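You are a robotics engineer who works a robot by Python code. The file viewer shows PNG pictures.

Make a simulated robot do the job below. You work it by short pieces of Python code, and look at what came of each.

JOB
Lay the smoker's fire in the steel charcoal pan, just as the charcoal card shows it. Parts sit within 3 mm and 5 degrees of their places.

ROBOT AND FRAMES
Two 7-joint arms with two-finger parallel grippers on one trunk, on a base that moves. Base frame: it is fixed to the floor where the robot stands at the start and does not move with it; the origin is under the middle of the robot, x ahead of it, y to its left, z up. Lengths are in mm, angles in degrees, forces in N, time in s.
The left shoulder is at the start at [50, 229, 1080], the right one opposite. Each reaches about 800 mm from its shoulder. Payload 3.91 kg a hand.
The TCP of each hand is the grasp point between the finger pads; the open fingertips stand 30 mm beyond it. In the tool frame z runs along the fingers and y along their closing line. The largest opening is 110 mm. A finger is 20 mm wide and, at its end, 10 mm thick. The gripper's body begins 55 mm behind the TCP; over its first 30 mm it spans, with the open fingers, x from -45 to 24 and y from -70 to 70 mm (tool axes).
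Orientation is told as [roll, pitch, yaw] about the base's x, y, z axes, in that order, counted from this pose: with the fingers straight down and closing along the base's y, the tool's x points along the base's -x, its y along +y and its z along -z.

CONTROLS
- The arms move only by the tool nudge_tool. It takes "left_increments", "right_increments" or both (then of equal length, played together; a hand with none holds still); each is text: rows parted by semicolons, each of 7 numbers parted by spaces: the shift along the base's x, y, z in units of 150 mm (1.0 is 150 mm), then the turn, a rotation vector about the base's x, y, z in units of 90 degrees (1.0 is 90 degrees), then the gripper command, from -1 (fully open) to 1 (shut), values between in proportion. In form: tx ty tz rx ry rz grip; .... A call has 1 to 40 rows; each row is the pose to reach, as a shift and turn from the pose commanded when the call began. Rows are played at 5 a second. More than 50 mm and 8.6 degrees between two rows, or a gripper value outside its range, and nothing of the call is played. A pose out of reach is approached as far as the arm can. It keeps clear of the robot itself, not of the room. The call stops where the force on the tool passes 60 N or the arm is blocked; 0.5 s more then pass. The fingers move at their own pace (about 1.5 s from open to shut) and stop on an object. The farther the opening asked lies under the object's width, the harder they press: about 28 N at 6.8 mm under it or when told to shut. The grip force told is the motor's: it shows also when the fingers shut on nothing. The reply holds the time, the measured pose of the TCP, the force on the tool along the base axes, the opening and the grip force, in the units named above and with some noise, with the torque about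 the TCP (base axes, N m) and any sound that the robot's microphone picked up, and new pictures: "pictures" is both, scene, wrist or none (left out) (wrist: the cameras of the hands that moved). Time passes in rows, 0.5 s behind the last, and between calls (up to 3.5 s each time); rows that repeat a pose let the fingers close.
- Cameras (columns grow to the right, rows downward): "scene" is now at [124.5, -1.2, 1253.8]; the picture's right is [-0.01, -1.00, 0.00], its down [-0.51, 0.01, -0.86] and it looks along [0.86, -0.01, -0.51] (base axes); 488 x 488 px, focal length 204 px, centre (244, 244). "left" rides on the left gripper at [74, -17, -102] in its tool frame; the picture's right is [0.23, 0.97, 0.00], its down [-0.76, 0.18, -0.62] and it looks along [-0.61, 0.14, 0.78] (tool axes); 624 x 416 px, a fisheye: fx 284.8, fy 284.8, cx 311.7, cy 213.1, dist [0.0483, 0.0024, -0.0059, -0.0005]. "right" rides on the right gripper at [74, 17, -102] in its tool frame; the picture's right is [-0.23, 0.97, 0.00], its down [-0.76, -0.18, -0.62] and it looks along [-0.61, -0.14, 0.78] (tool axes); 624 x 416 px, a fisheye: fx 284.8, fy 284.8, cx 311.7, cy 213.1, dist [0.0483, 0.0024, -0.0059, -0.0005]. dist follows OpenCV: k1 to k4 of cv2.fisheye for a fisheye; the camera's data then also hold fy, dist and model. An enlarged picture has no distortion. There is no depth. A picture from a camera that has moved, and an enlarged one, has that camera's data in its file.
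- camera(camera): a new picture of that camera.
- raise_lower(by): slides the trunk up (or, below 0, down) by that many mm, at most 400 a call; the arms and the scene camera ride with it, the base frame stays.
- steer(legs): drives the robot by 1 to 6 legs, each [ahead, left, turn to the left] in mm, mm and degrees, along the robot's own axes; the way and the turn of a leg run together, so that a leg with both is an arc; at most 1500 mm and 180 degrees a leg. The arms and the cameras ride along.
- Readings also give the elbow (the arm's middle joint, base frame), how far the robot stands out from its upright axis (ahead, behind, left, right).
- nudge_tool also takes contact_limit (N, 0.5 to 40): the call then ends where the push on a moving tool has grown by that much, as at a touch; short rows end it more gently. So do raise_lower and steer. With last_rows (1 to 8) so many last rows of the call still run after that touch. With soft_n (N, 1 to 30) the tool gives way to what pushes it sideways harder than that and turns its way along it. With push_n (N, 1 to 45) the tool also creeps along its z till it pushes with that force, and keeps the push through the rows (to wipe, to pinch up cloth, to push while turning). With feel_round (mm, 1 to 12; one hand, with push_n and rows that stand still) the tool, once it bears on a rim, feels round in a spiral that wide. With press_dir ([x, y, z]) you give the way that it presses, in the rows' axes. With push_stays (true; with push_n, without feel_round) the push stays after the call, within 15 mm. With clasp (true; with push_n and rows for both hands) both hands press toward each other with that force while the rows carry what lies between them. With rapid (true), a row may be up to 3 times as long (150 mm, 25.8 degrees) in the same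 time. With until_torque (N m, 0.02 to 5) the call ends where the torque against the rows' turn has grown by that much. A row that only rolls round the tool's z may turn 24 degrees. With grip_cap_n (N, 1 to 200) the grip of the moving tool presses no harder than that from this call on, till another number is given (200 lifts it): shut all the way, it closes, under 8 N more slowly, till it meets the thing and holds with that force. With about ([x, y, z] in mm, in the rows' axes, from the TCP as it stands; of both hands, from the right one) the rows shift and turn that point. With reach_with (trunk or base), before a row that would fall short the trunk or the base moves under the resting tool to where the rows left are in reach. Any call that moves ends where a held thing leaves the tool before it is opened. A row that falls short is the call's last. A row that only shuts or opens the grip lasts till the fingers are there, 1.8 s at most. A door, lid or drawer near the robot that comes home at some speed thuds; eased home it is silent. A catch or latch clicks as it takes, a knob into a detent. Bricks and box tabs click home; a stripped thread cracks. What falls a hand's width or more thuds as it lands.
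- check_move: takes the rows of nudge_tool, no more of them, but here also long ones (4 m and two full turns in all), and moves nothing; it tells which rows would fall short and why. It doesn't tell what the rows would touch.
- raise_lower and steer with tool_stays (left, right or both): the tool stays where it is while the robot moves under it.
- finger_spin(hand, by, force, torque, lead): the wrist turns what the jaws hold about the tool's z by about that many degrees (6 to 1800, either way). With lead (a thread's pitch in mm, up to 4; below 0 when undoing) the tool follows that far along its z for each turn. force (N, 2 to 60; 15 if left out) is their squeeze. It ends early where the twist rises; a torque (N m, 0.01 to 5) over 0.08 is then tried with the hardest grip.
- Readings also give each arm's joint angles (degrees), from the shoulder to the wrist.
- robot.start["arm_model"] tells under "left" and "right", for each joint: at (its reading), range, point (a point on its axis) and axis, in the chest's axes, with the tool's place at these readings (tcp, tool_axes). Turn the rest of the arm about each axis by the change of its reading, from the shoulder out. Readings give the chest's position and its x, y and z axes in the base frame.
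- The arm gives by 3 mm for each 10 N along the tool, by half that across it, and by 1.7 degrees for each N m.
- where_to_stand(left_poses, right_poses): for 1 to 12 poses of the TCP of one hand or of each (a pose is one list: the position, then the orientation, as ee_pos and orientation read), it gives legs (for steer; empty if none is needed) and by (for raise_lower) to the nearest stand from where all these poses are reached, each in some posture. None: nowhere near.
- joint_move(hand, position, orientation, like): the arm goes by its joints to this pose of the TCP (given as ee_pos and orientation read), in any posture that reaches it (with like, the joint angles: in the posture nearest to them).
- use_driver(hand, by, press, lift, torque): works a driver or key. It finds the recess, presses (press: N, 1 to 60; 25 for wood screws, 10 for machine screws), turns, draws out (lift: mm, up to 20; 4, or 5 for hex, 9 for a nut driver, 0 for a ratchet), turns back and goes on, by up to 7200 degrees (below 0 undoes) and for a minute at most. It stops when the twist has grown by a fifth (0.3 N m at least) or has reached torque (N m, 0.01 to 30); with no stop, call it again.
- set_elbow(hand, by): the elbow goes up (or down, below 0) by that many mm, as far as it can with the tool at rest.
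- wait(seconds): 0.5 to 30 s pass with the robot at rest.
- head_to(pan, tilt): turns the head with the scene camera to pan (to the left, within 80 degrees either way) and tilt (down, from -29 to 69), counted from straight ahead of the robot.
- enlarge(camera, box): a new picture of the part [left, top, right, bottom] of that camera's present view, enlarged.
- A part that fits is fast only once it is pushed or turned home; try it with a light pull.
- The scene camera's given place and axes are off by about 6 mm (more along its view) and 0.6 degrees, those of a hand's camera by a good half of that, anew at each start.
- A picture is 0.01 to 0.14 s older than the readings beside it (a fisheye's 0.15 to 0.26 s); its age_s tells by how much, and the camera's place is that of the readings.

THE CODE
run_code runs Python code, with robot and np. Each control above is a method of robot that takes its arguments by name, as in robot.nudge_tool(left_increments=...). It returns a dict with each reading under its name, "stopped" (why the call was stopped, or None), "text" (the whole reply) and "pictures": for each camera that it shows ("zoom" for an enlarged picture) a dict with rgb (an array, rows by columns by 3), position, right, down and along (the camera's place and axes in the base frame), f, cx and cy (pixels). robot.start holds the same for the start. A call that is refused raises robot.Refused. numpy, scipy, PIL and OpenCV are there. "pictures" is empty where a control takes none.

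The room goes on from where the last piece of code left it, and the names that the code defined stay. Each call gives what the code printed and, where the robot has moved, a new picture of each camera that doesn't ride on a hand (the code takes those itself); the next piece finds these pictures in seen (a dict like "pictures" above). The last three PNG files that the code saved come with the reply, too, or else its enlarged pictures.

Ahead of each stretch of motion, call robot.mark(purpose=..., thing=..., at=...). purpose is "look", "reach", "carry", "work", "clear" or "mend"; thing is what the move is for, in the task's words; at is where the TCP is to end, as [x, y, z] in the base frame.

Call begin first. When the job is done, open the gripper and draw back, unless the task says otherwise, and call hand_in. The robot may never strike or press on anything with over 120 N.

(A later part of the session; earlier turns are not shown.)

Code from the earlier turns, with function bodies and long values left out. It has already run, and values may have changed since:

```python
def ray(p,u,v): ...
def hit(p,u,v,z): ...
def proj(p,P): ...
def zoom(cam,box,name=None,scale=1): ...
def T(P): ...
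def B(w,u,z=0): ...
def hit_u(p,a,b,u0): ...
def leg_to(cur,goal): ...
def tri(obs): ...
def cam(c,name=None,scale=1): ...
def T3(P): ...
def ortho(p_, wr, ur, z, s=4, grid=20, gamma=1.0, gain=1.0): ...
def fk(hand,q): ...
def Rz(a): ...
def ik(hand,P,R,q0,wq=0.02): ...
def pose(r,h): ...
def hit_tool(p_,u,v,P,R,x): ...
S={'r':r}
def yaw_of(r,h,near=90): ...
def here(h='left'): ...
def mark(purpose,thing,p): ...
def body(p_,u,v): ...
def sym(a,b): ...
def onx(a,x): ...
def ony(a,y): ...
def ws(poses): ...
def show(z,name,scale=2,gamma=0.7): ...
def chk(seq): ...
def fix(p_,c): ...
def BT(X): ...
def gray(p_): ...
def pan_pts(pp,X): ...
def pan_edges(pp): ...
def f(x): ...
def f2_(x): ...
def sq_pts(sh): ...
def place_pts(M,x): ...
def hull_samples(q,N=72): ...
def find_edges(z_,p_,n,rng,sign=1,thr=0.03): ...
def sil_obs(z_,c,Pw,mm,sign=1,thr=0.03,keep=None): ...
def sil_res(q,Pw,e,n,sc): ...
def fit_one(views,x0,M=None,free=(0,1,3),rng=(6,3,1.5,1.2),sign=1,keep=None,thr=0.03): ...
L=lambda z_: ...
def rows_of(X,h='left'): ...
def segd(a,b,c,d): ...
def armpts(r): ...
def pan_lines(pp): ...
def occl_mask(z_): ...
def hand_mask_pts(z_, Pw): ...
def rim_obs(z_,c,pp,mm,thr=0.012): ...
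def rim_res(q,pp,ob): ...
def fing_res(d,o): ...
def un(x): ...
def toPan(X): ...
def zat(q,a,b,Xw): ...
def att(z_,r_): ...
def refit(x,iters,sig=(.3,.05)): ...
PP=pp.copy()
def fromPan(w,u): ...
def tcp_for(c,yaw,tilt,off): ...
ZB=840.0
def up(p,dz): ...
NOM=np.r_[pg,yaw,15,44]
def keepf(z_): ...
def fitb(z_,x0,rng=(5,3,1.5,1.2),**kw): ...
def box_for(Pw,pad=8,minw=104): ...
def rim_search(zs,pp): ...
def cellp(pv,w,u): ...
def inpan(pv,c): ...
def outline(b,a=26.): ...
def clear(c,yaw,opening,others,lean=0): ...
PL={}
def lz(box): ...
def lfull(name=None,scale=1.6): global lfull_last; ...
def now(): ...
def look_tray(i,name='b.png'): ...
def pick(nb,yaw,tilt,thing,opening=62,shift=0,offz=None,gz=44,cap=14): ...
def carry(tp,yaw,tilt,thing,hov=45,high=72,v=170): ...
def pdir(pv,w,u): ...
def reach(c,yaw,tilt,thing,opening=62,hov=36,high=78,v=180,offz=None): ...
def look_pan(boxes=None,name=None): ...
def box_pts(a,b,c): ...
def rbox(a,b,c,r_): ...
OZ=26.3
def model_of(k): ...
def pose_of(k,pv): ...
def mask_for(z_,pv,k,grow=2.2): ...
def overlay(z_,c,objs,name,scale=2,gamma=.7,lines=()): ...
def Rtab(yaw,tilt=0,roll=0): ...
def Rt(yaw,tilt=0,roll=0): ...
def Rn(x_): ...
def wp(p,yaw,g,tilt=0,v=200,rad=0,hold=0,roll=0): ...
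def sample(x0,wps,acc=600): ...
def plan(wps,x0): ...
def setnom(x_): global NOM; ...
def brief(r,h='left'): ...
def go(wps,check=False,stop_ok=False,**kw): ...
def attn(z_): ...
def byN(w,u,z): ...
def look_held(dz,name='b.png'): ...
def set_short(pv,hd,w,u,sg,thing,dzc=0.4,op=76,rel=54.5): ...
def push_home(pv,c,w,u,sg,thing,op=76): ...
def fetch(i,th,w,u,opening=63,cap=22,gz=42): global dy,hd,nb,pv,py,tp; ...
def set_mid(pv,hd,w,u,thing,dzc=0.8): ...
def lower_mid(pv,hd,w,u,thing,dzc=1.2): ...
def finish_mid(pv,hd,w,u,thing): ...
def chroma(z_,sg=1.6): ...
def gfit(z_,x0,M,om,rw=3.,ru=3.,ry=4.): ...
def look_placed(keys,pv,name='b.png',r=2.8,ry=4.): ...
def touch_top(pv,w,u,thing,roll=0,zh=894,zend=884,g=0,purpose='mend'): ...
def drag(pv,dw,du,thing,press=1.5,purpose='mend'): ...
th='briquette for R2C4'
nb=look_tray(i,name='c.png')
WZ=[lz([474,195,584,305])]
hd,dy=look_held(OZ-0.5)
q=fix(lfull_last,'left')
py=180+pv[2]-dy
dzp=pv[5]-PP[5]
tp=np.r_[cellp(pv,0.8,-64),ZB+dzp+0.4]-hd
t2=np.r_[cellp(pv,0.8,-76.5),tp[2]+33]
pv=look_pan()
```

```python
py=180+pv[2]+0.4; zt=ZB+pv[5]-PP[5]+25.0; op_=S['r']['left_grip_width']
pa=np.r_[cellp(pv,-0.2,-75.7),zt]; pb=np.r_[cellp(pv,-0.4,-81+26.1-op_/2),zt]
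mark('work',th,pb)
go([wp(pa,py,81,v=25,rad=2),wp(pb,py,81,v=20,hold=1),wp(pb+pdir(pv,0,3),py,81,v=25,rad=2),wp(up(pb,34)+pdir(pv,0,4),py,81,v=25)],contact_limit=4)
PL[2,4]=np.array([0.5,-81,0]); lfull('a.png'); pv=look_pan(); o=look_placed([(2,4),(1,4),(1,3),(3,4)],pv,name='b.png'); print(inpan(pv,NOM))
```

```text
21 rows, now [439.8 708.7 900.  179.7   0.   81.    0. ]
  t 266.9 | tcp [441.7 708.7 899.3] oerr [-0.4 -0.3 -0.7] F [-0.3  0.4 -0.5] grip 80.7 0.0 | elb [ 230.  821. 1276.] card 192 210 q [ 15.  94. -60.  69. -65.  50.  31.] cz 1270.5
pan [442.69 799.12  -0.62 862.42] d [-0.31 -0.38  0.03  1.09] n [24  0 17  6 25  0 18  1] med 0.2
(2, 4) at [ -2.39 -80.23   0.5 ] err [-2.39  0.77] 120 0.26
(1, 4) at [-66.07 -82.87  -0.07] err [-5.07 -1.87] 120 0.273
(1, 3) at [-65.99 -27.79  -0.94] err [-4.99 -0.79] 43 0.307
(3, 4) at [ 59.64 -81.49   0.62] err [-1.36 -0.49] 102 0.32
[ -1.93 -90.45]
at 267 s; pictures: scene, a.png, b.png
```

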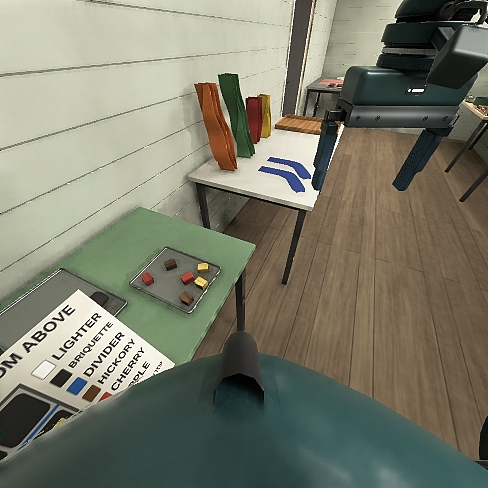

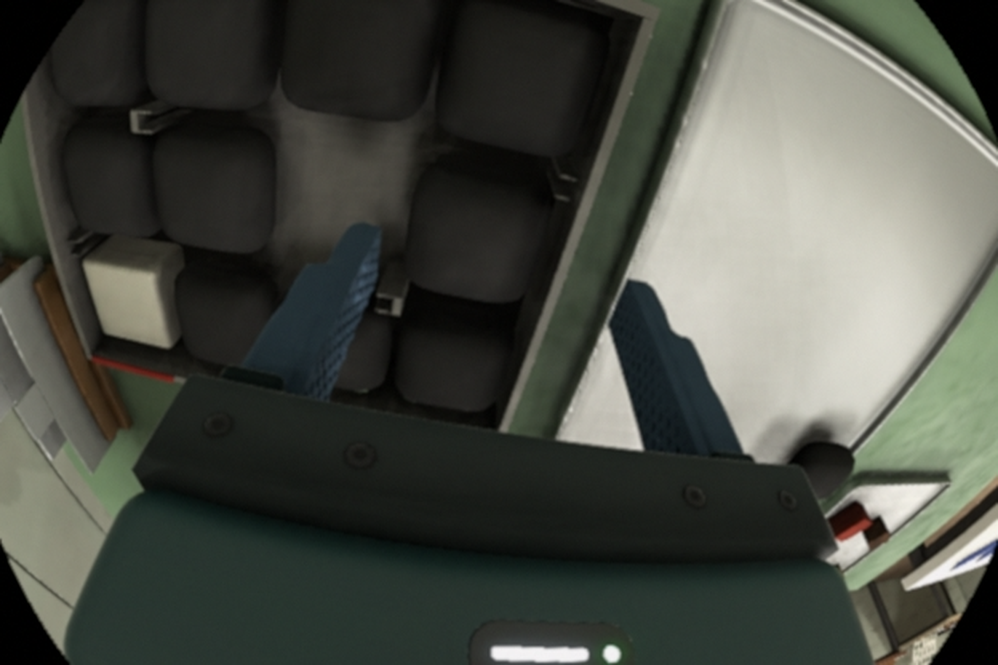

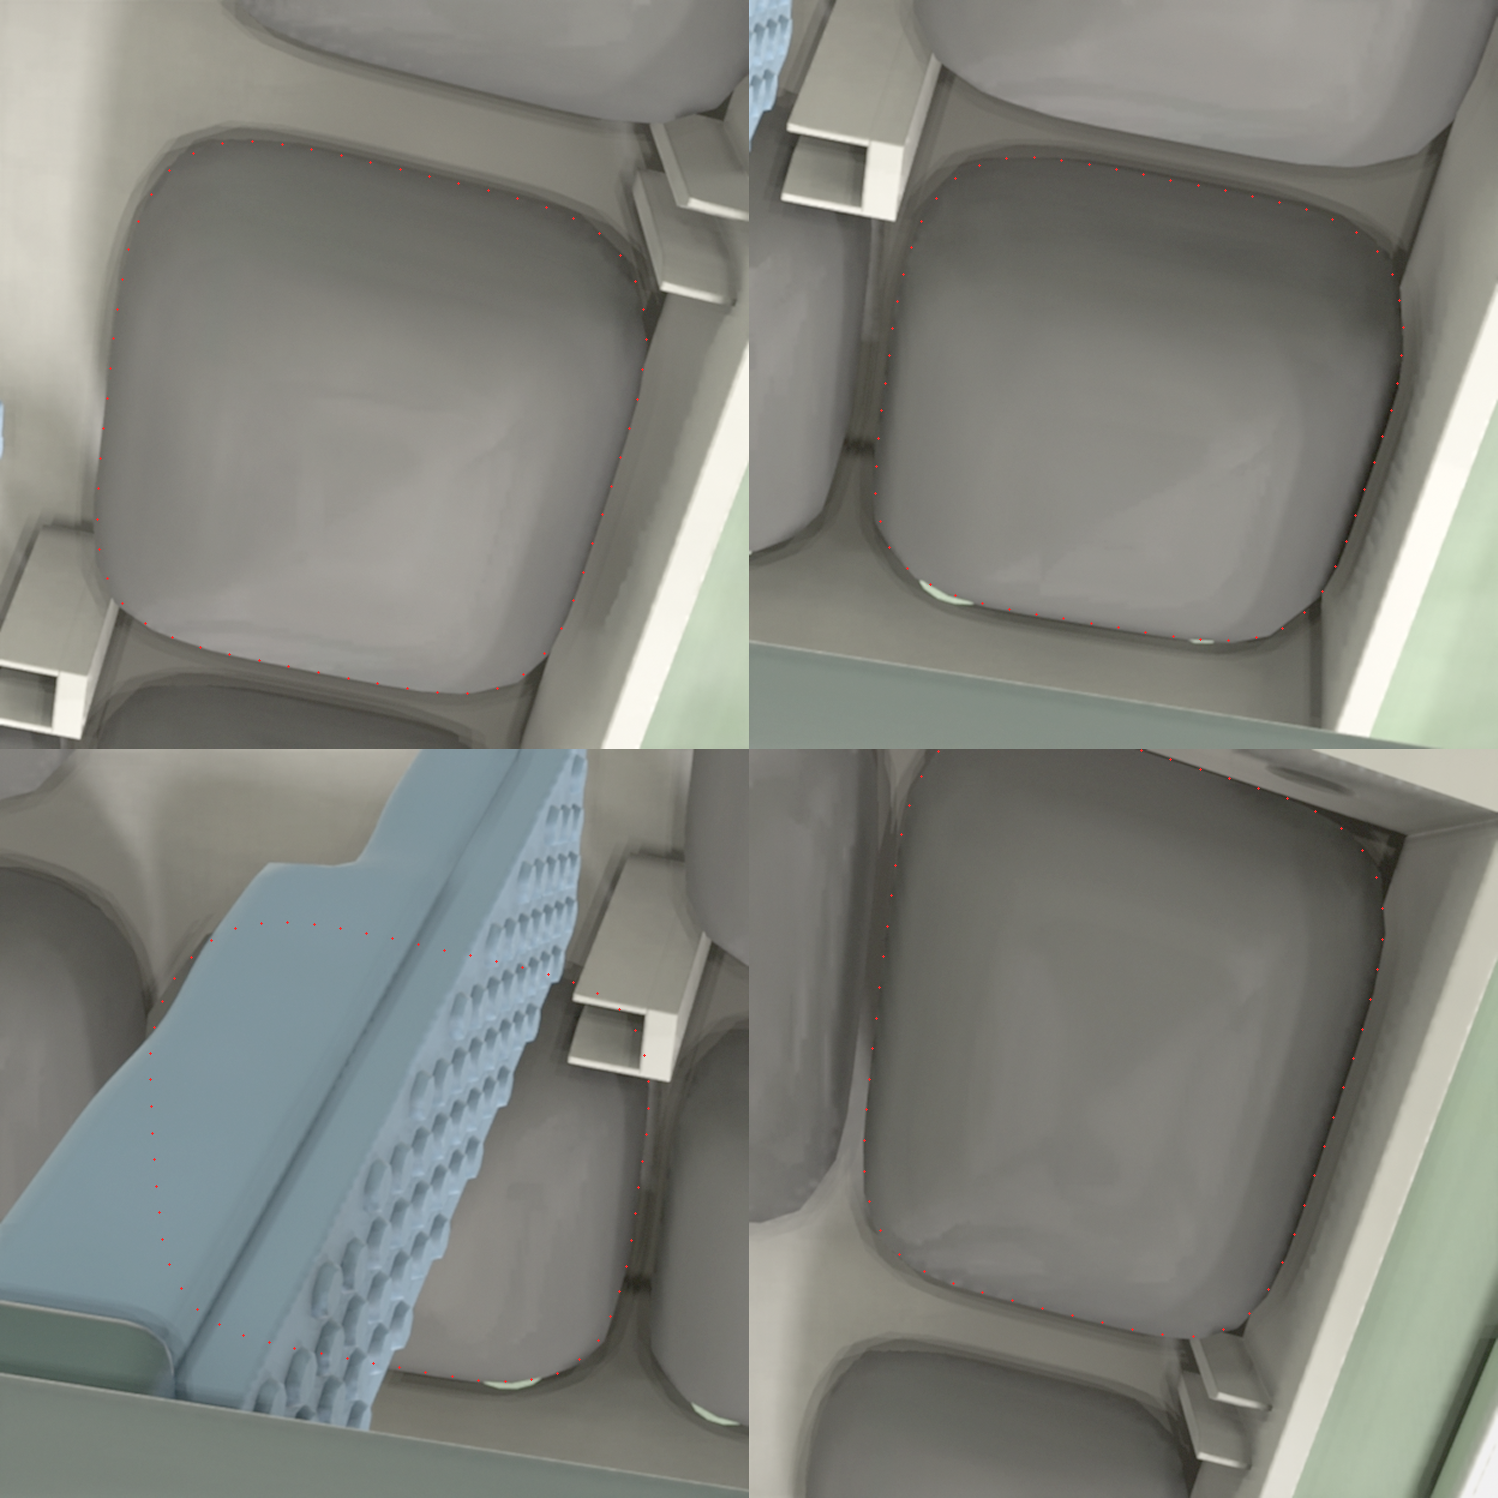

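```python
PL[2,4]=np.array([0.6,-80.4,0]); PL[2,2]=np.array([1.6,27,0]); PL[1,2]=np.array([-63,27.2,0]); PL[3,2]=np.array([60.8,27.3,0])
WZ.append(lz([480,270,584,374]))
th='briquette for R2C3'
fetch(8,th,0,-27)
```

```text
18 rows, now [319.6 442.9 900.8  91.1   0.   63.    0. ]
  t 270.9 | tcp [320.1 442.7 901.5] oerr [ 0.1  0.  -0.5] F [ 0.5 -0.5 -0.5] grip 64.3 0.0 | elb [ 235.  721. 1156.] card 106 125 q [  36.   64.  -48.   82. -110.   79.  -13.] cz 1268.9
tray 8 [318.7  444.32 838.5    1.1 ] d [-0.87  1.46  0.   -0.04] 72 0.12
11 rows, now [318.7 444.3 865.3  91.1   0.   42.    0. ]
  t 274.0 | tcp [318.6 443.  864.9] oerr [-0.   0.1 -0.5] F [ 0.4 -1.   1.1] grip 50.2 20.6 | elb [ 226.  716. 1142.] card 92 110 q [  34.   62.  -49.   79. -111.   75.  -14.] cz 1268.9
17 rows, now [442.7 772.5 908.3  89.4   0.   42.    0. ]
  t 277.8 | tcp [442.1 771.1 910. ] oerr [ 0.1  0.2 -0.7] F [-0.2 -0.8  0.1] grip 50.2 20.3 | elb [ 222.  830. 1295.] card 203 219 q [ 19.  99. -74.  67. -52.  47. -72.] cz 1268.9
pan [441.7  799.84  -0.49 858.66] d [-1.3   0.34  0.16 -2.67] n [17 25  0 17 17 25  0 16] med 0.1
held [  0.13   0.32 -25.8   -0.13] 41 0.16 | z free [  0.18  -0.07 -25.06  -0.33] 0.05
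at 278 s; pictures: scene, c.png, a.png, b.png
```

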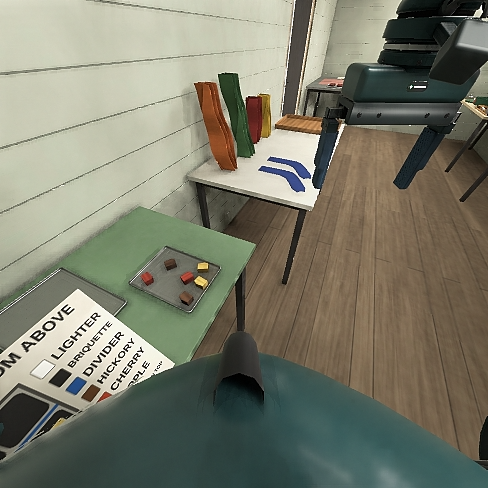

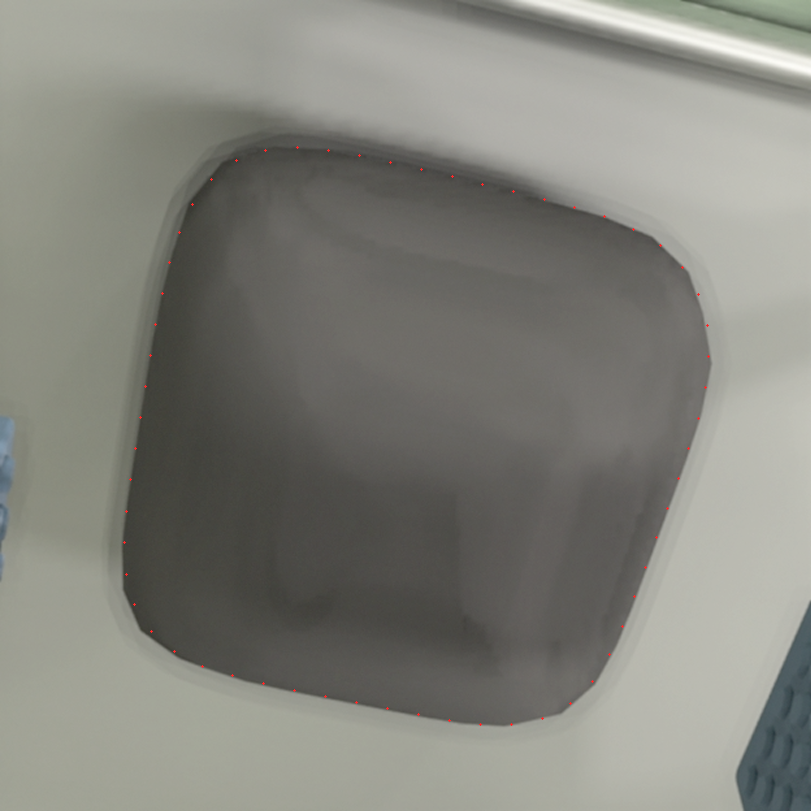

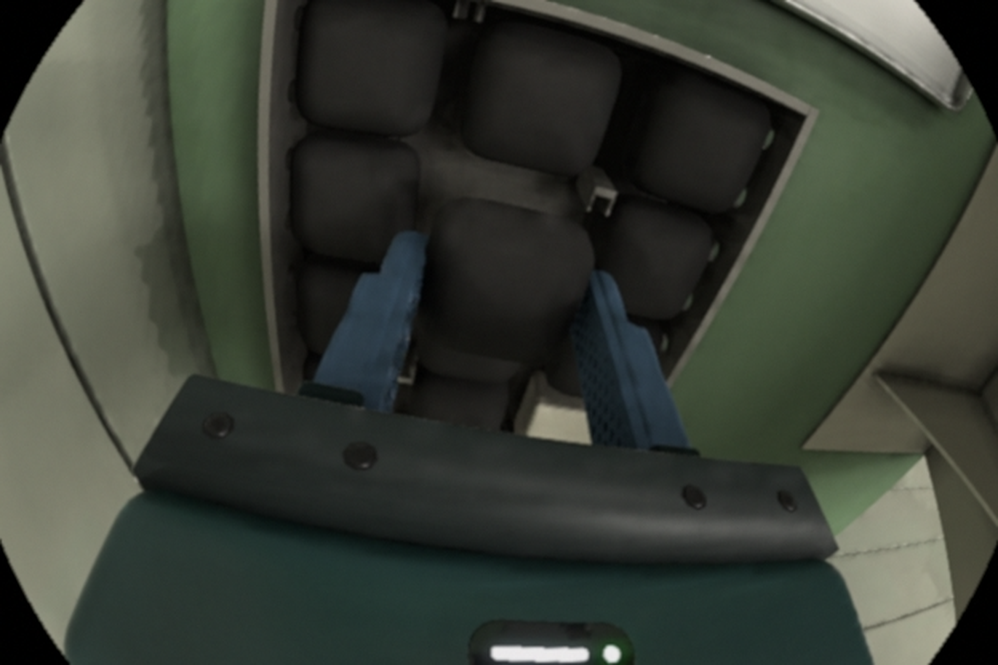

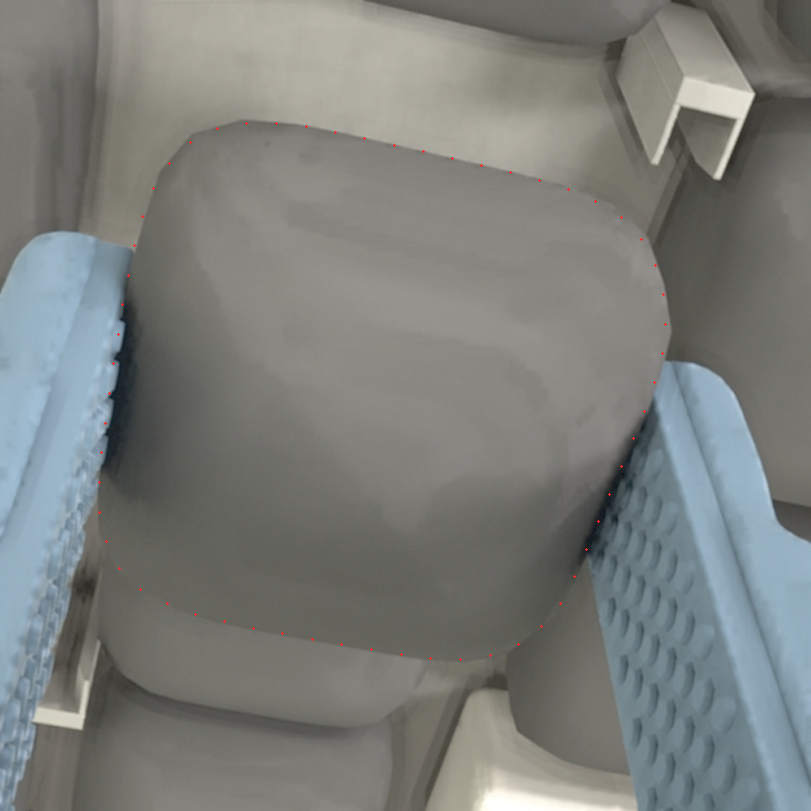

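```python
o=look_placed([(2,4),(3,4),(1,4),(3,3),(1,3)],pv,name=None)
py=90+pv[2]-dy
tp=np.r_[cellp(pv,0,-26.8),ZB+pv[5]-PP[5]+13.5]-hd
mark('carry',th,tp)
go([wp(up(tp,22),py,42,v=25,rad=4),wp(tp,py,42,v=20)],contact_limit=4,stop_ok=True)
lfull('a.png'); pv=look_pan(); c=NOM[:3]+hd; print('briq',inpan(pv,c),'over floor',round(c[2]-(ZB+pv[5]-PP[5]),1))
```

```text
(2, 4) at [ -0.09 -79.77   0.5 ] err [-0.09  1.23] 120 0.257
(3, 4) at [ 62.68 -81.1    1.12] err [ 1.68 -0.1 ] 111 0.229
(1, 4) at [-62.79 -83.04  -0.07] err [-1.79 -2.04] 101 0.259
(3, 3) at [ 63.25 -27.54   0.66] err [ 2.25 -0.54] 84 0.271
(1, 3) at [-62.71 -27.75   0.06] err [-1.71 -0.75] 78 0.266
8 rows, now [441.3 772.8 876.4  89.6   0.   42.    0. ]
  t 279.8 | tcp [441.9 771.1 875.2] oerr [ 0.2  0.3 -0.4] F [ 0.5  0.4 -0.8] grip 50.2 20.6 | elb [ 229.  824. 1270.] card 188 203 q [ 18.  94. -75.  62. -51.  45. -74.] cz 1268.9
pan [441.17 799.83  -0.72 860.16] d [-1.83  0.33 -0.07 -1.17] n [16 21  0 16 14 22  0 16] med 0.1
briq [  0.64 -26.78] over floor 12.0
at 280 s; pictures: scene, a.png
```

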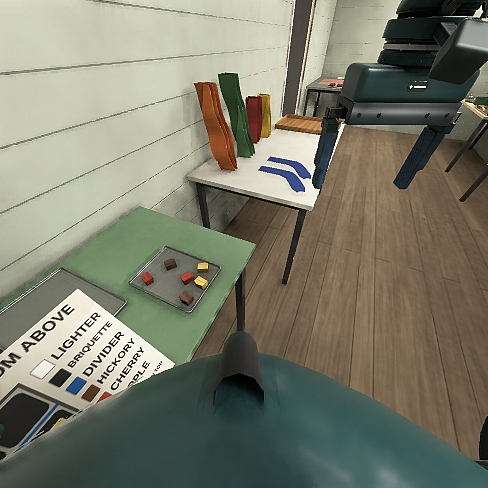

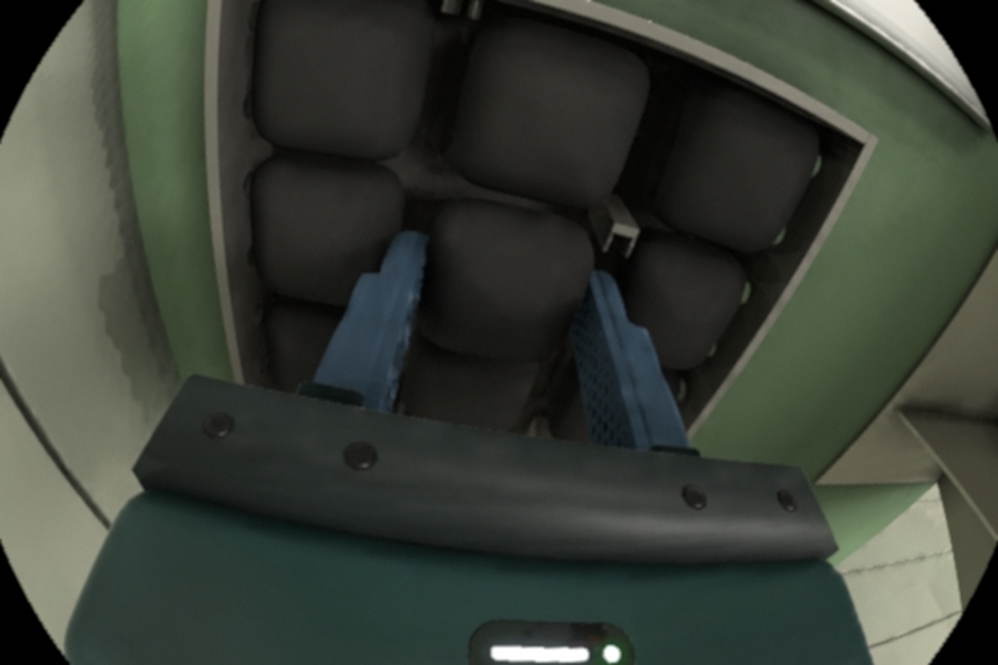

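```python
p0=NOM[:3].copy()
mark('clear',th,up(p0,26))
go([wp(p0,py,54.4,hold=1),wp(up(p0,12),py,54.4,v=25,rad=3),wp(up(p0,26),py,54.4,v=25)],contact_limit=6)
PL[2,3]=np.array([0.5,-27,0]); lfull('a.png'); pv=look_pan(); o=look_placed([(2,3),(2,4),(3,3),(1,3),(2,2),(1,4)],pv,name='b.png')
```

```text
8 rows, now [441.3 772.8 902.4  89.6   0.   54.4   0. ]
  t 281.7 | tcp [442.5 773.  901. ] oerr [ 0.1  0.2 -0.6] F [ 0.1 -0.8  0.4] grip 53.9 0.2 | elb [ 228.  827. 1291.] card 201 218 q [ 18.  98. -74.  66. -52.  46. -72.] cz 1268.9
pan [441.66 799.77  -0.71 863.88] d [-1.34  0.27 -0.06  2.55] n [25 25  0 15 27 24  0 15] med 0.13
(2, 3) at [ -0.02 -26.89   0.5 ] err [-0.02  0.11] 95 0.229
(2, 4) at [ -0.2  -80.41   1.  ] err [-0.2   0.59] 120 0.254
(3, 3) at [ 64.73 -27.48   1.16] err [ 3.73 -0.48] 79 0.259
(1, 3) at [-63.91 -27.53   0.56] err [-2.91 -0.53] 62 0.27
(2, 2) at [ 1.31 28.04 -0.5 ] err [1.31 1.04] 85 0.216
(1, 4) at [-62.79 -82.88  -0.07] err [-1.79 -1.88] 118 0.291
at 282 s; pictures: scene, a.png
```

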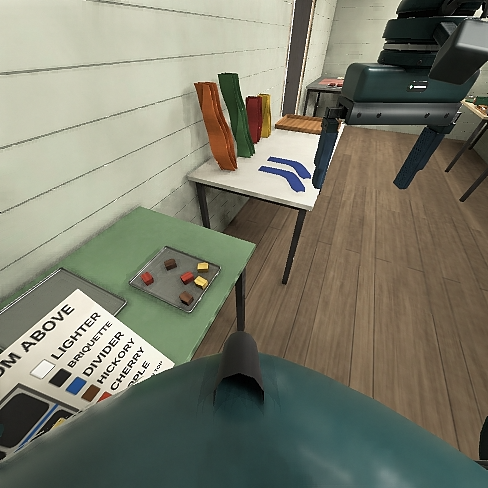

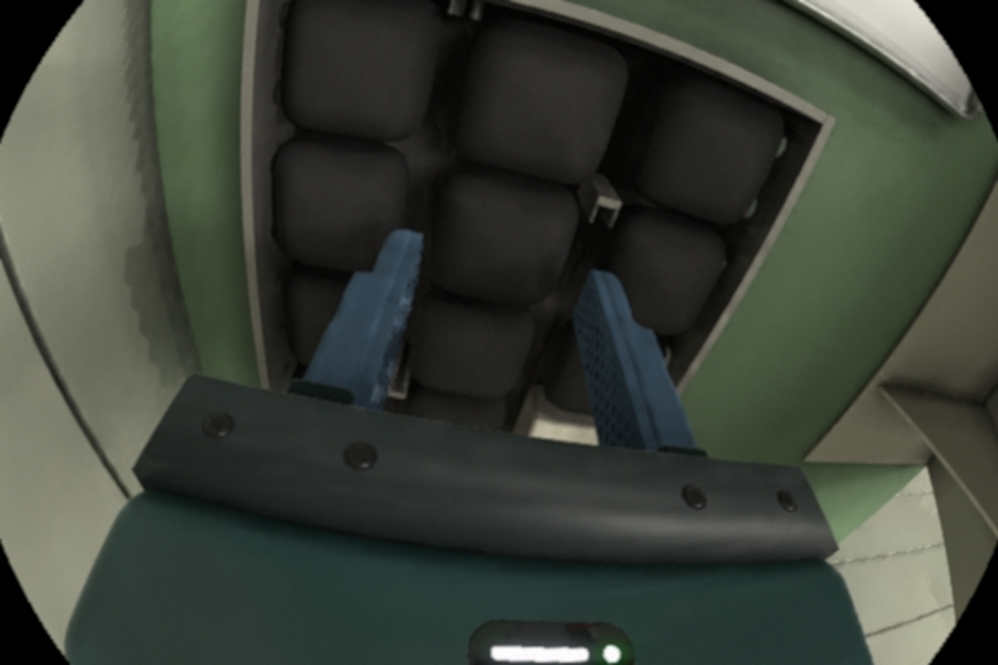

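```python
PL[2,3]=np.array([0,-26.9,0]); PL[3,3]=np.array([64,-27.4,0]); PL[1,3]=np.array([-63.7,-27.5,0])
o=look_placed([(3,3),(1,3),(3,4),(1,4)],pv,name='b.png')
```

```text
(3, 3) at [ 64.68 -27.51   1.  ] err [ 3.68 -0.51] 78 0.268
(1, 3) at [-64.02 -27.54   0.5 ] err [-3.02 -0.54] 58 0.277
(3, 4) at [ 62.68 -81.1    0.62] err [ 1.68 -0.1 ] 105 0.23
(1, 4) at [-62.79 -82.88  -0.07] err [-1.79 -1.88] 118 0.288
at 282 s; pictures: b.png
```

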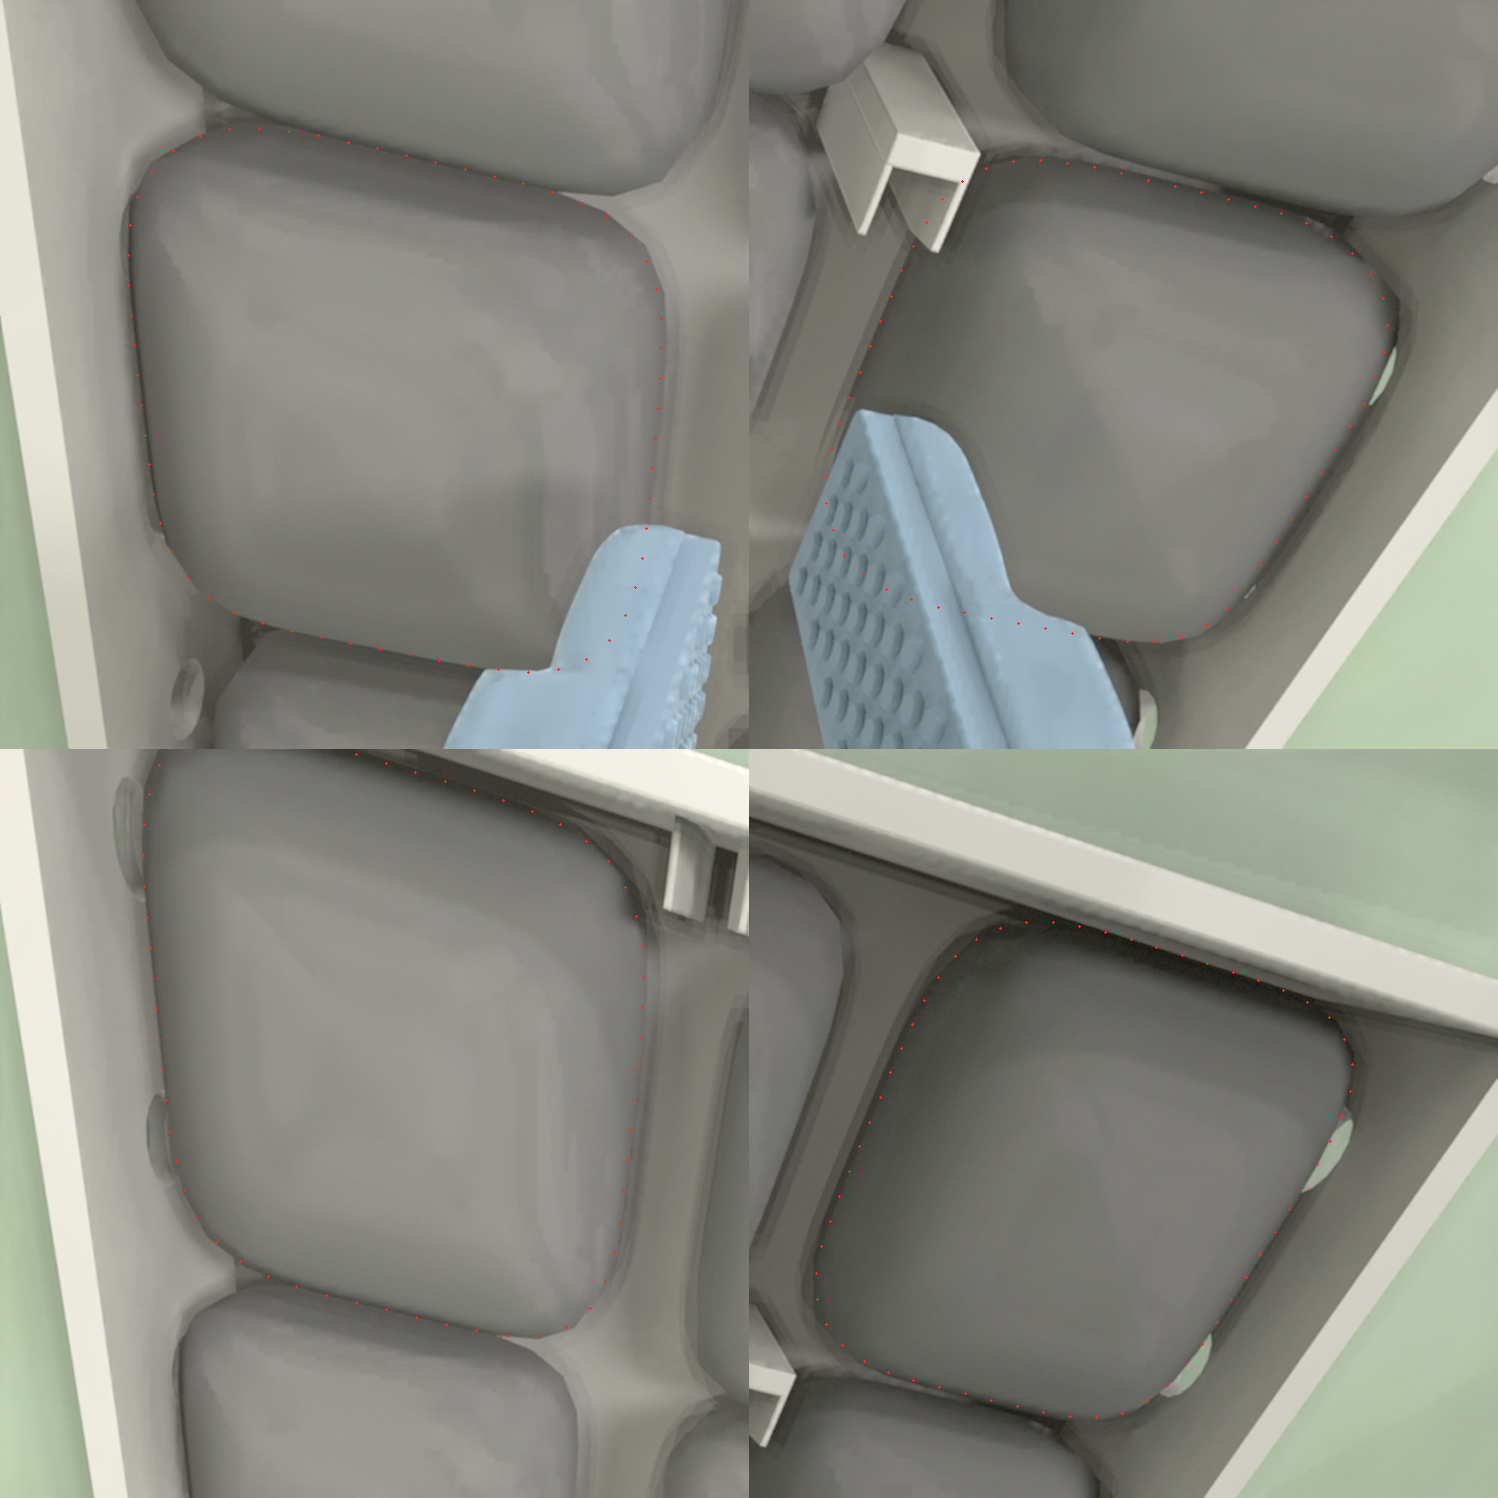

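```python
py=90+pv[2]+0.5; p=np.r_[cellp(pv,0.0,-27.4),0]
mark('mend','briquettes R3C3 and R1C3',up(p,887))
go([wp(up(p,896),py,110,v=25,hold=1)],grip_cap_n=16)
go([wp(up(p,883.5),py,110,v=8)],contact_limit=4,stop_ok=True)
lfull('a.png'); pv=look_pan(); print(inpan(pv,NOM), S['r']['left_ft_torque'])
```

```text
3 rows, now [441.3 772.4 896.   89.8   0.  110.    0. ]
  t 282.7 | tcp [443.3 773.8 896.3] oerr [ 0.   0.2 -0.6] F [0.4 0.7 0.3] grip 110.0 0.1 | elb [ 227.  828. 1284.] card 197 213 q [ 18.  97. -74.  65. -51.  46. -73.] cz 1268.9
8 rows, now [441.3 772.4 885.9  89.8   0.  110.    0. ]
  t 284.9 | tcp [443.2 771.1 885.9] oerr [ 0.1  0.1 -0.6] F [-0.2  0.3  0.8] grip 110.0 0.1 | elb [ 230.  822. 1279.] card 193 210 q [ 18.  96. -74.  64. -51.  45. -73.] cz 1268.8
   {'stopped in row 8 (left hand)': "the force on the tool changed by as much as was asked; the commanded pose now lies on the row's line, as far along as the tool got"}
pan [441.65 799.79  -0.58 860.26] d [-1.35  0.29  0.07 -1.07] n [26 18  0 14 26 19  0 13] med 0.12
Traceback (most recent call last):
  File "code120", line 5, in <module>
    lfull('a.png'); pv=look_pan(); print(inpan(pv,NOM), S['r']['left_ft_torque'])
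                                                        ~~~~~~^^^^^^^^^^^^^^^^^^
KeyError: 'left_ft_torque'
at 285 s; pictures: scene, a.png
```

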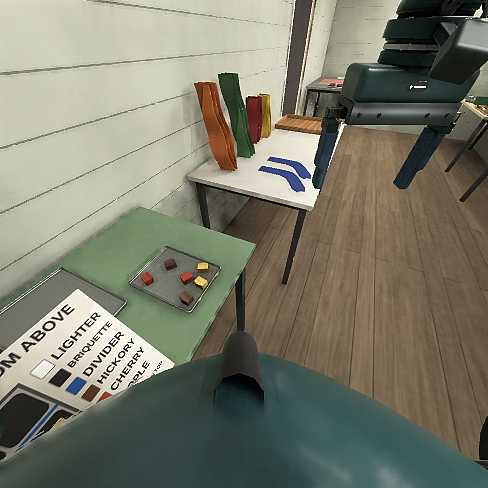

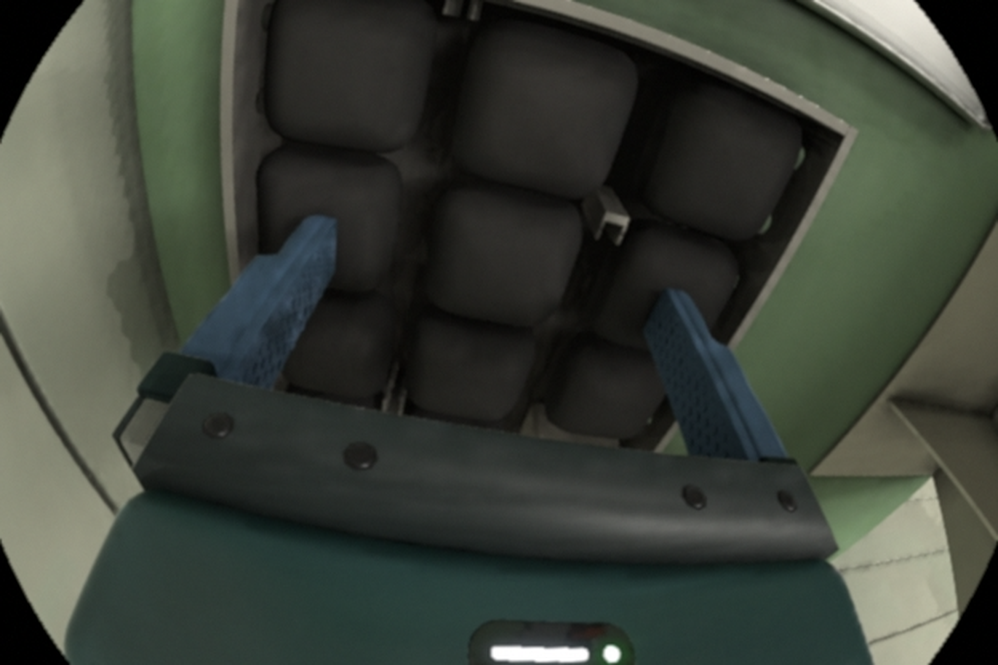

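```python
print([k for k in S['r'] if 'left' in k])
p1=up(NOM[:3],-2.0); mark('mend','briquettes R3C3 and R1C3',p1)
go([wp(p1,py,110,v=8,hold=1),wp(p1,py,103.6,hold=1)],contact_limit=14)
print({k:v for k,v in S['r'].items() if 'torque' in k})
PL[3,3]=np.array([62.5,-27.4,0]); PL[1,3]=np.array([-62,-27.5,0])
pv=look_pan(); o=look_placed([(3,3),(1,3)],pv,name='b.png',r=3.5)
```

```text
['left_ee_pos', 'left_orientation', 'left_ft_force', 'left_torque', 'left_grip_width', 'left_finger_force', 'left_joint angles', 'left_elbow', "left joints allow a turn about the tool's z of", 'trunk travel left (down, up)', 'stopped in row 8 (left hand)']
5 rows, now [441.3 772.4 883.9  89.8   0.  103.6   0. ]
  t 286.4 | tcp [443.7 771.3 885.7] oerr [ 0.   0.1 -0.5] F [-0.4  0.2  5.7] grip 103.4 0.0 | elb [ 229.  825. 1280.] card 194 210 q [ 18.  95. -74.  64. -51.  45. -73.] cz 1268.9
{'left_torque': [0.06, 0.07, -0.07], 'right_torque': [0.0, 0.02, 0.01]}
pan [440.8  799.65  -0.64 858.41] d [-2.2   0.15  0.01 -2.92] n [26 19  0 13 25 19  0 13] med 0.13
(3, 3) at [ 63.8  -27.77   0.5 ] err [ 2.8  -0.77] 75 0.214
(1, 3) at [-61.22 -27.51   0.5 ] err [-0.22 -0.51] 71 0.249
at 286 s; pictures: scene, b.png
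```

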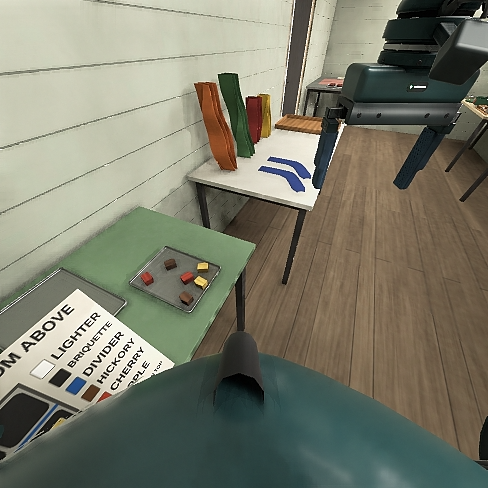

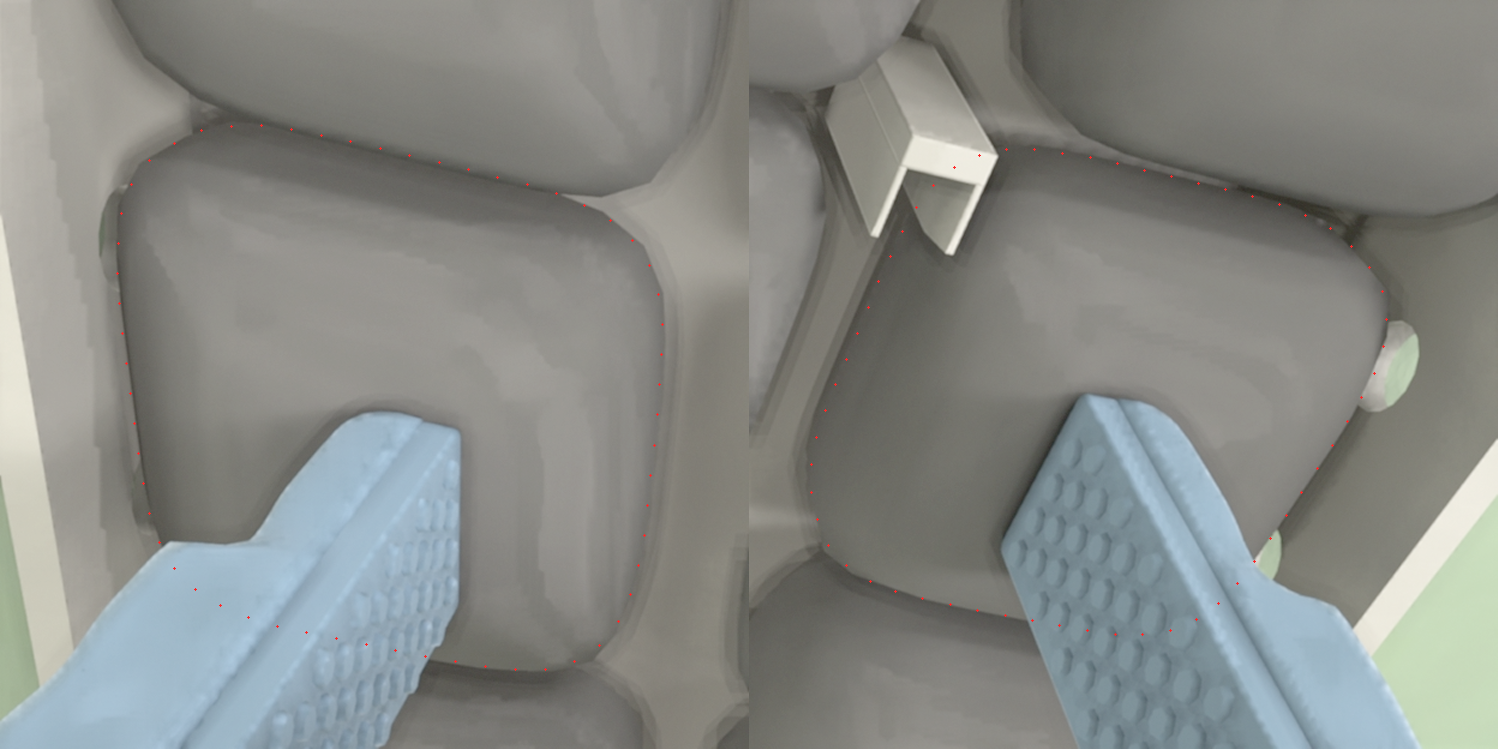

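```python
p0=NOM[:3].copy(); p=np.r_[cellp(pv,12.0,-27.4),0]
mark('mend','briquette R3C3',up(p,888))
go([wp(up(p0,9),py,103.6,v=25,rad=3),wp(up(p,896),py,110,v=25,roll=-2.5)],contact_limit=6)
pv=look_pan(); o=look_placed([(3,3),(1,3),(1,4),(1,2)],pv,name='b.png',r=3.); print(inpan(pv,NOM))
```

```text
5 rows, now [452.5 772.1 896.   89.8   0.  110.   -2.5]
  t 287.9 | tcp [452.8 770.8 897.8] oerr [-0.1  0.  -0.7] F [ 1.2 -0.3  0.6] grip 108.8 0.1 | elb [ 228.  819. 1271.] card 188 207 q [ 19.  94. -72.  58. -51.  52. -76.] cz 1268.9
pan [442.11 799.74  -0.56 860.54] d [-0.89  0.24  0.09 -0.79] n [17 15  0 14 16 15  0 14] med 0.12
(3, 3) at [ 63.39 -28.11   0.5 ] err [ 2.39 -1.11] 76 0.286
(1, 3) at [-61.56 -27.7    0.  ] err [-0.56 -0.7 ] 70 0.259
(1, 4) at [-62.99 -82.96   0.43] err [-1.99 -1.96] 105 0.264
(1, 2) at [-63.33  27.92   0.  ] err [-2.33  0.92] 73 0.258
[ 10.65 -27.52]
at 288 s; pictures: scene, b.png
```

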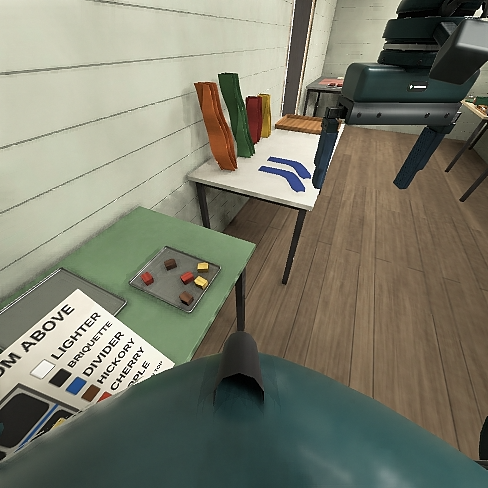

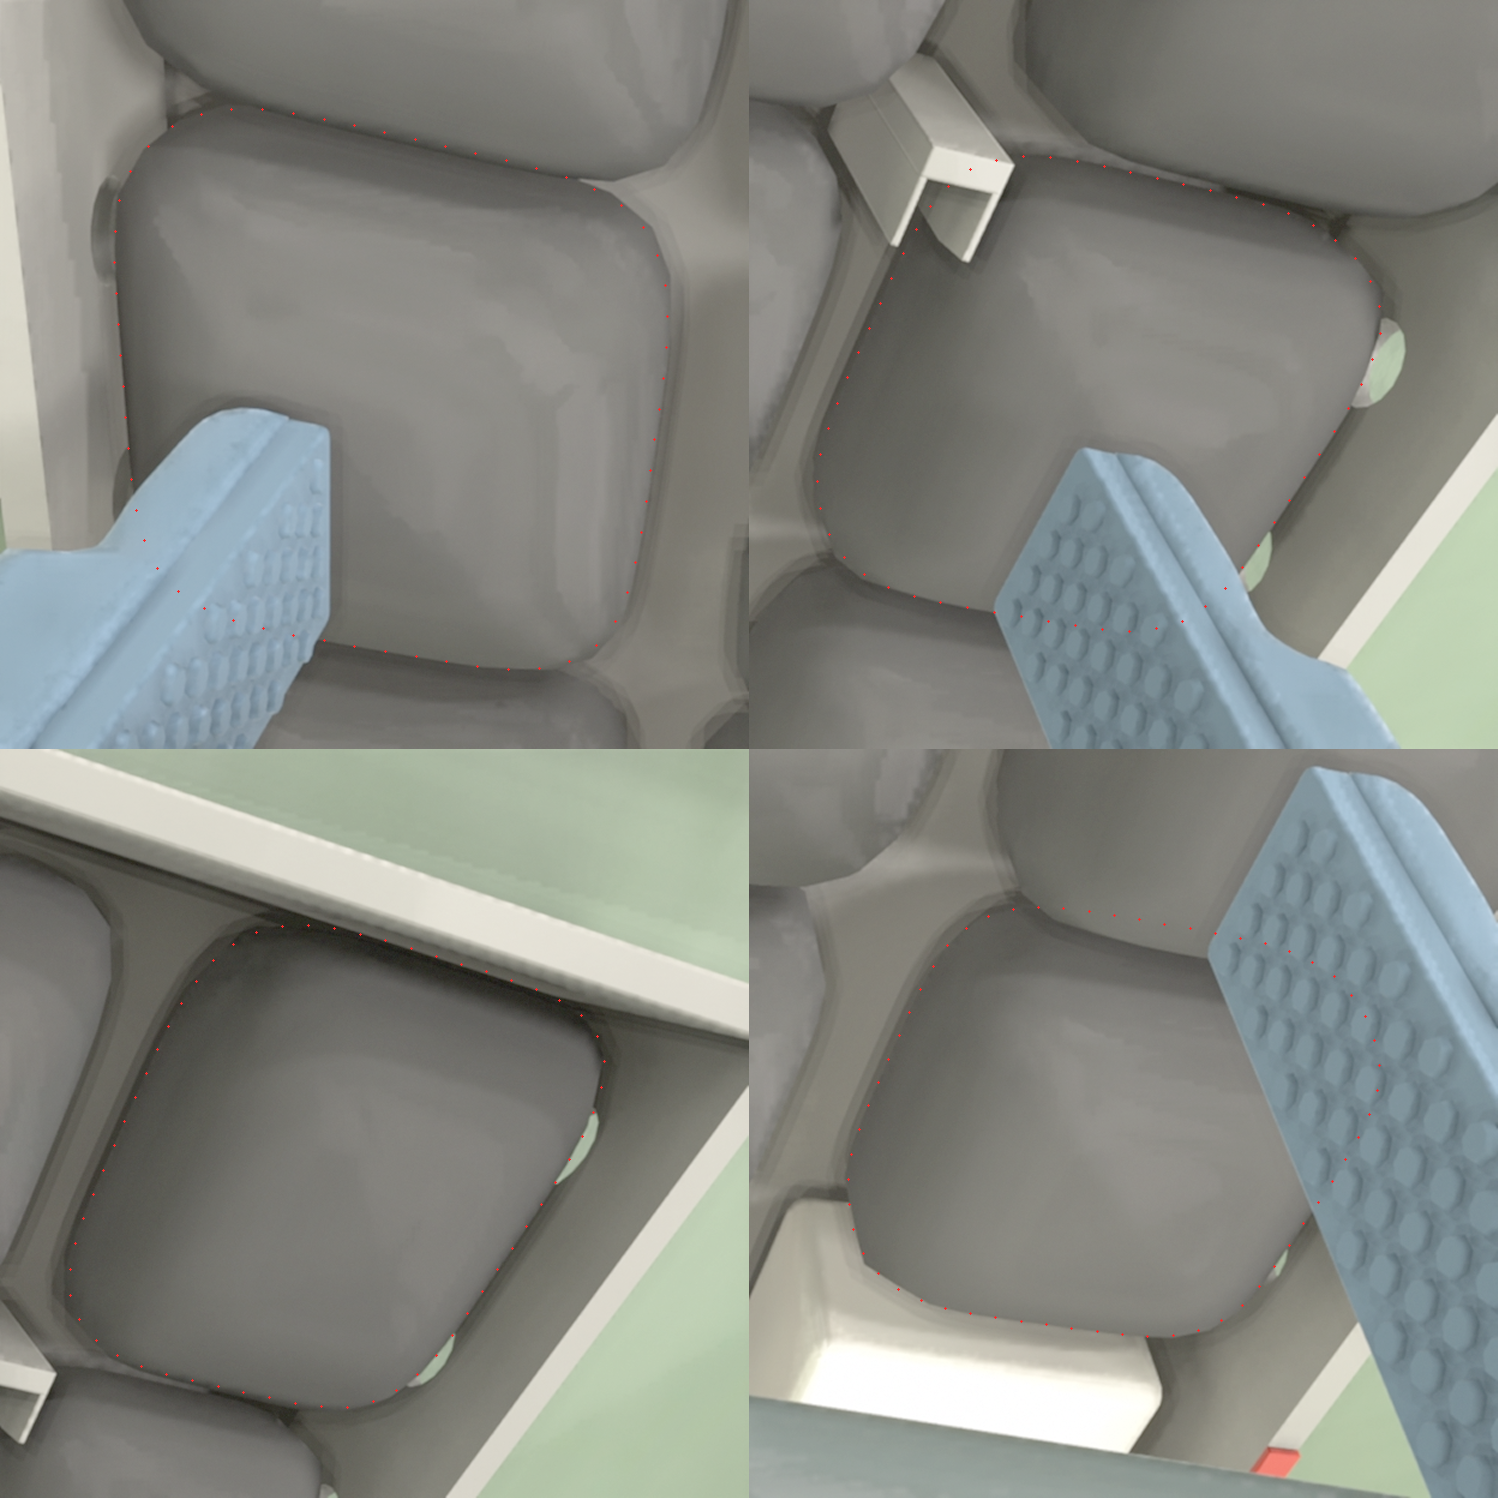

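```python
PL[1,3]=np.array([-61.5,-27.6,0])
def pinch_drag(pv,dw,thing,du=0,press=1.5):
    ro=NOM[6]; py=NOM[3]
    mark('mend',thing,np.r_[NOM[:2],888])
    go([wp(np.r_[NOM[:2],884.5],py,110,v=8,roll=ro)],contact_limit=3,stop_ok=True)
    p1=up(NOM[:3],-press); g1=110-2*dw
    go([wp(p1,py,110,v=8,hold=1,roll=ro),wp(p1+pdir(pv,0,du),py,g1,v=6,hold=1,roll=ro)],contact_limit=12)
pinch_drag(pv,2.9,'briquette R3C3',du=0.6)
PL[3,3]=np.array([61.5,-27.5,0]); pv=look_pan(); o=look_placed([(3,3),(1,3)],pv,name='b.png',r=3.)
```

```text
8 rows, now [452.5 772.1 889.   89.8   0.  110.   -2.5]
  t 289.9 | tcp [453.3 771.1 889. ] oerr [ 0.1 -0.1 -0.7] F [-0.3 -0.7 -0.2] grip 108.8 0.0 | elb [ 230.  820. 1265.] card 184 204 q [ 19.  92. -72.  58. -51.  52. -76.] cz 1268.8
   {'stopped in row 7 (left hand)': "the force on the tool changed by as much as was asked; the commanded pose now lies on the row's line, as far along as the tool got"}
4 rows, now [452.5 772.7 887.5  89.8   0.  104.2  -2.5]
  t 291.1 | tcp [452.9 772.8 890. ] oerr [-0.2 -0.2 -0.6] F [ 0.5 -0.5  3.8] grip 103.5 0.1 | elb [ 230.  820. 1265.] card 184 204 q [ 18.  92. -72.  57. -51.  52. -76.] cz 1268.9
pan [440.95 799.69  -0.64 859.54] d [-2.05  0.19  0.01 -1.78] n [27 16  0 12 27 16  0 12] med 0.17
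(3, 3) at [ 61.42 -27.46   0.5 ] err [ 0.42 -0.46] 78 0.31
(1, 3) at [-61.83 -26.72   0.5 ] err [-0.83  0.28] 73 0.227
at 291 s; pictures: scene, b.png
```

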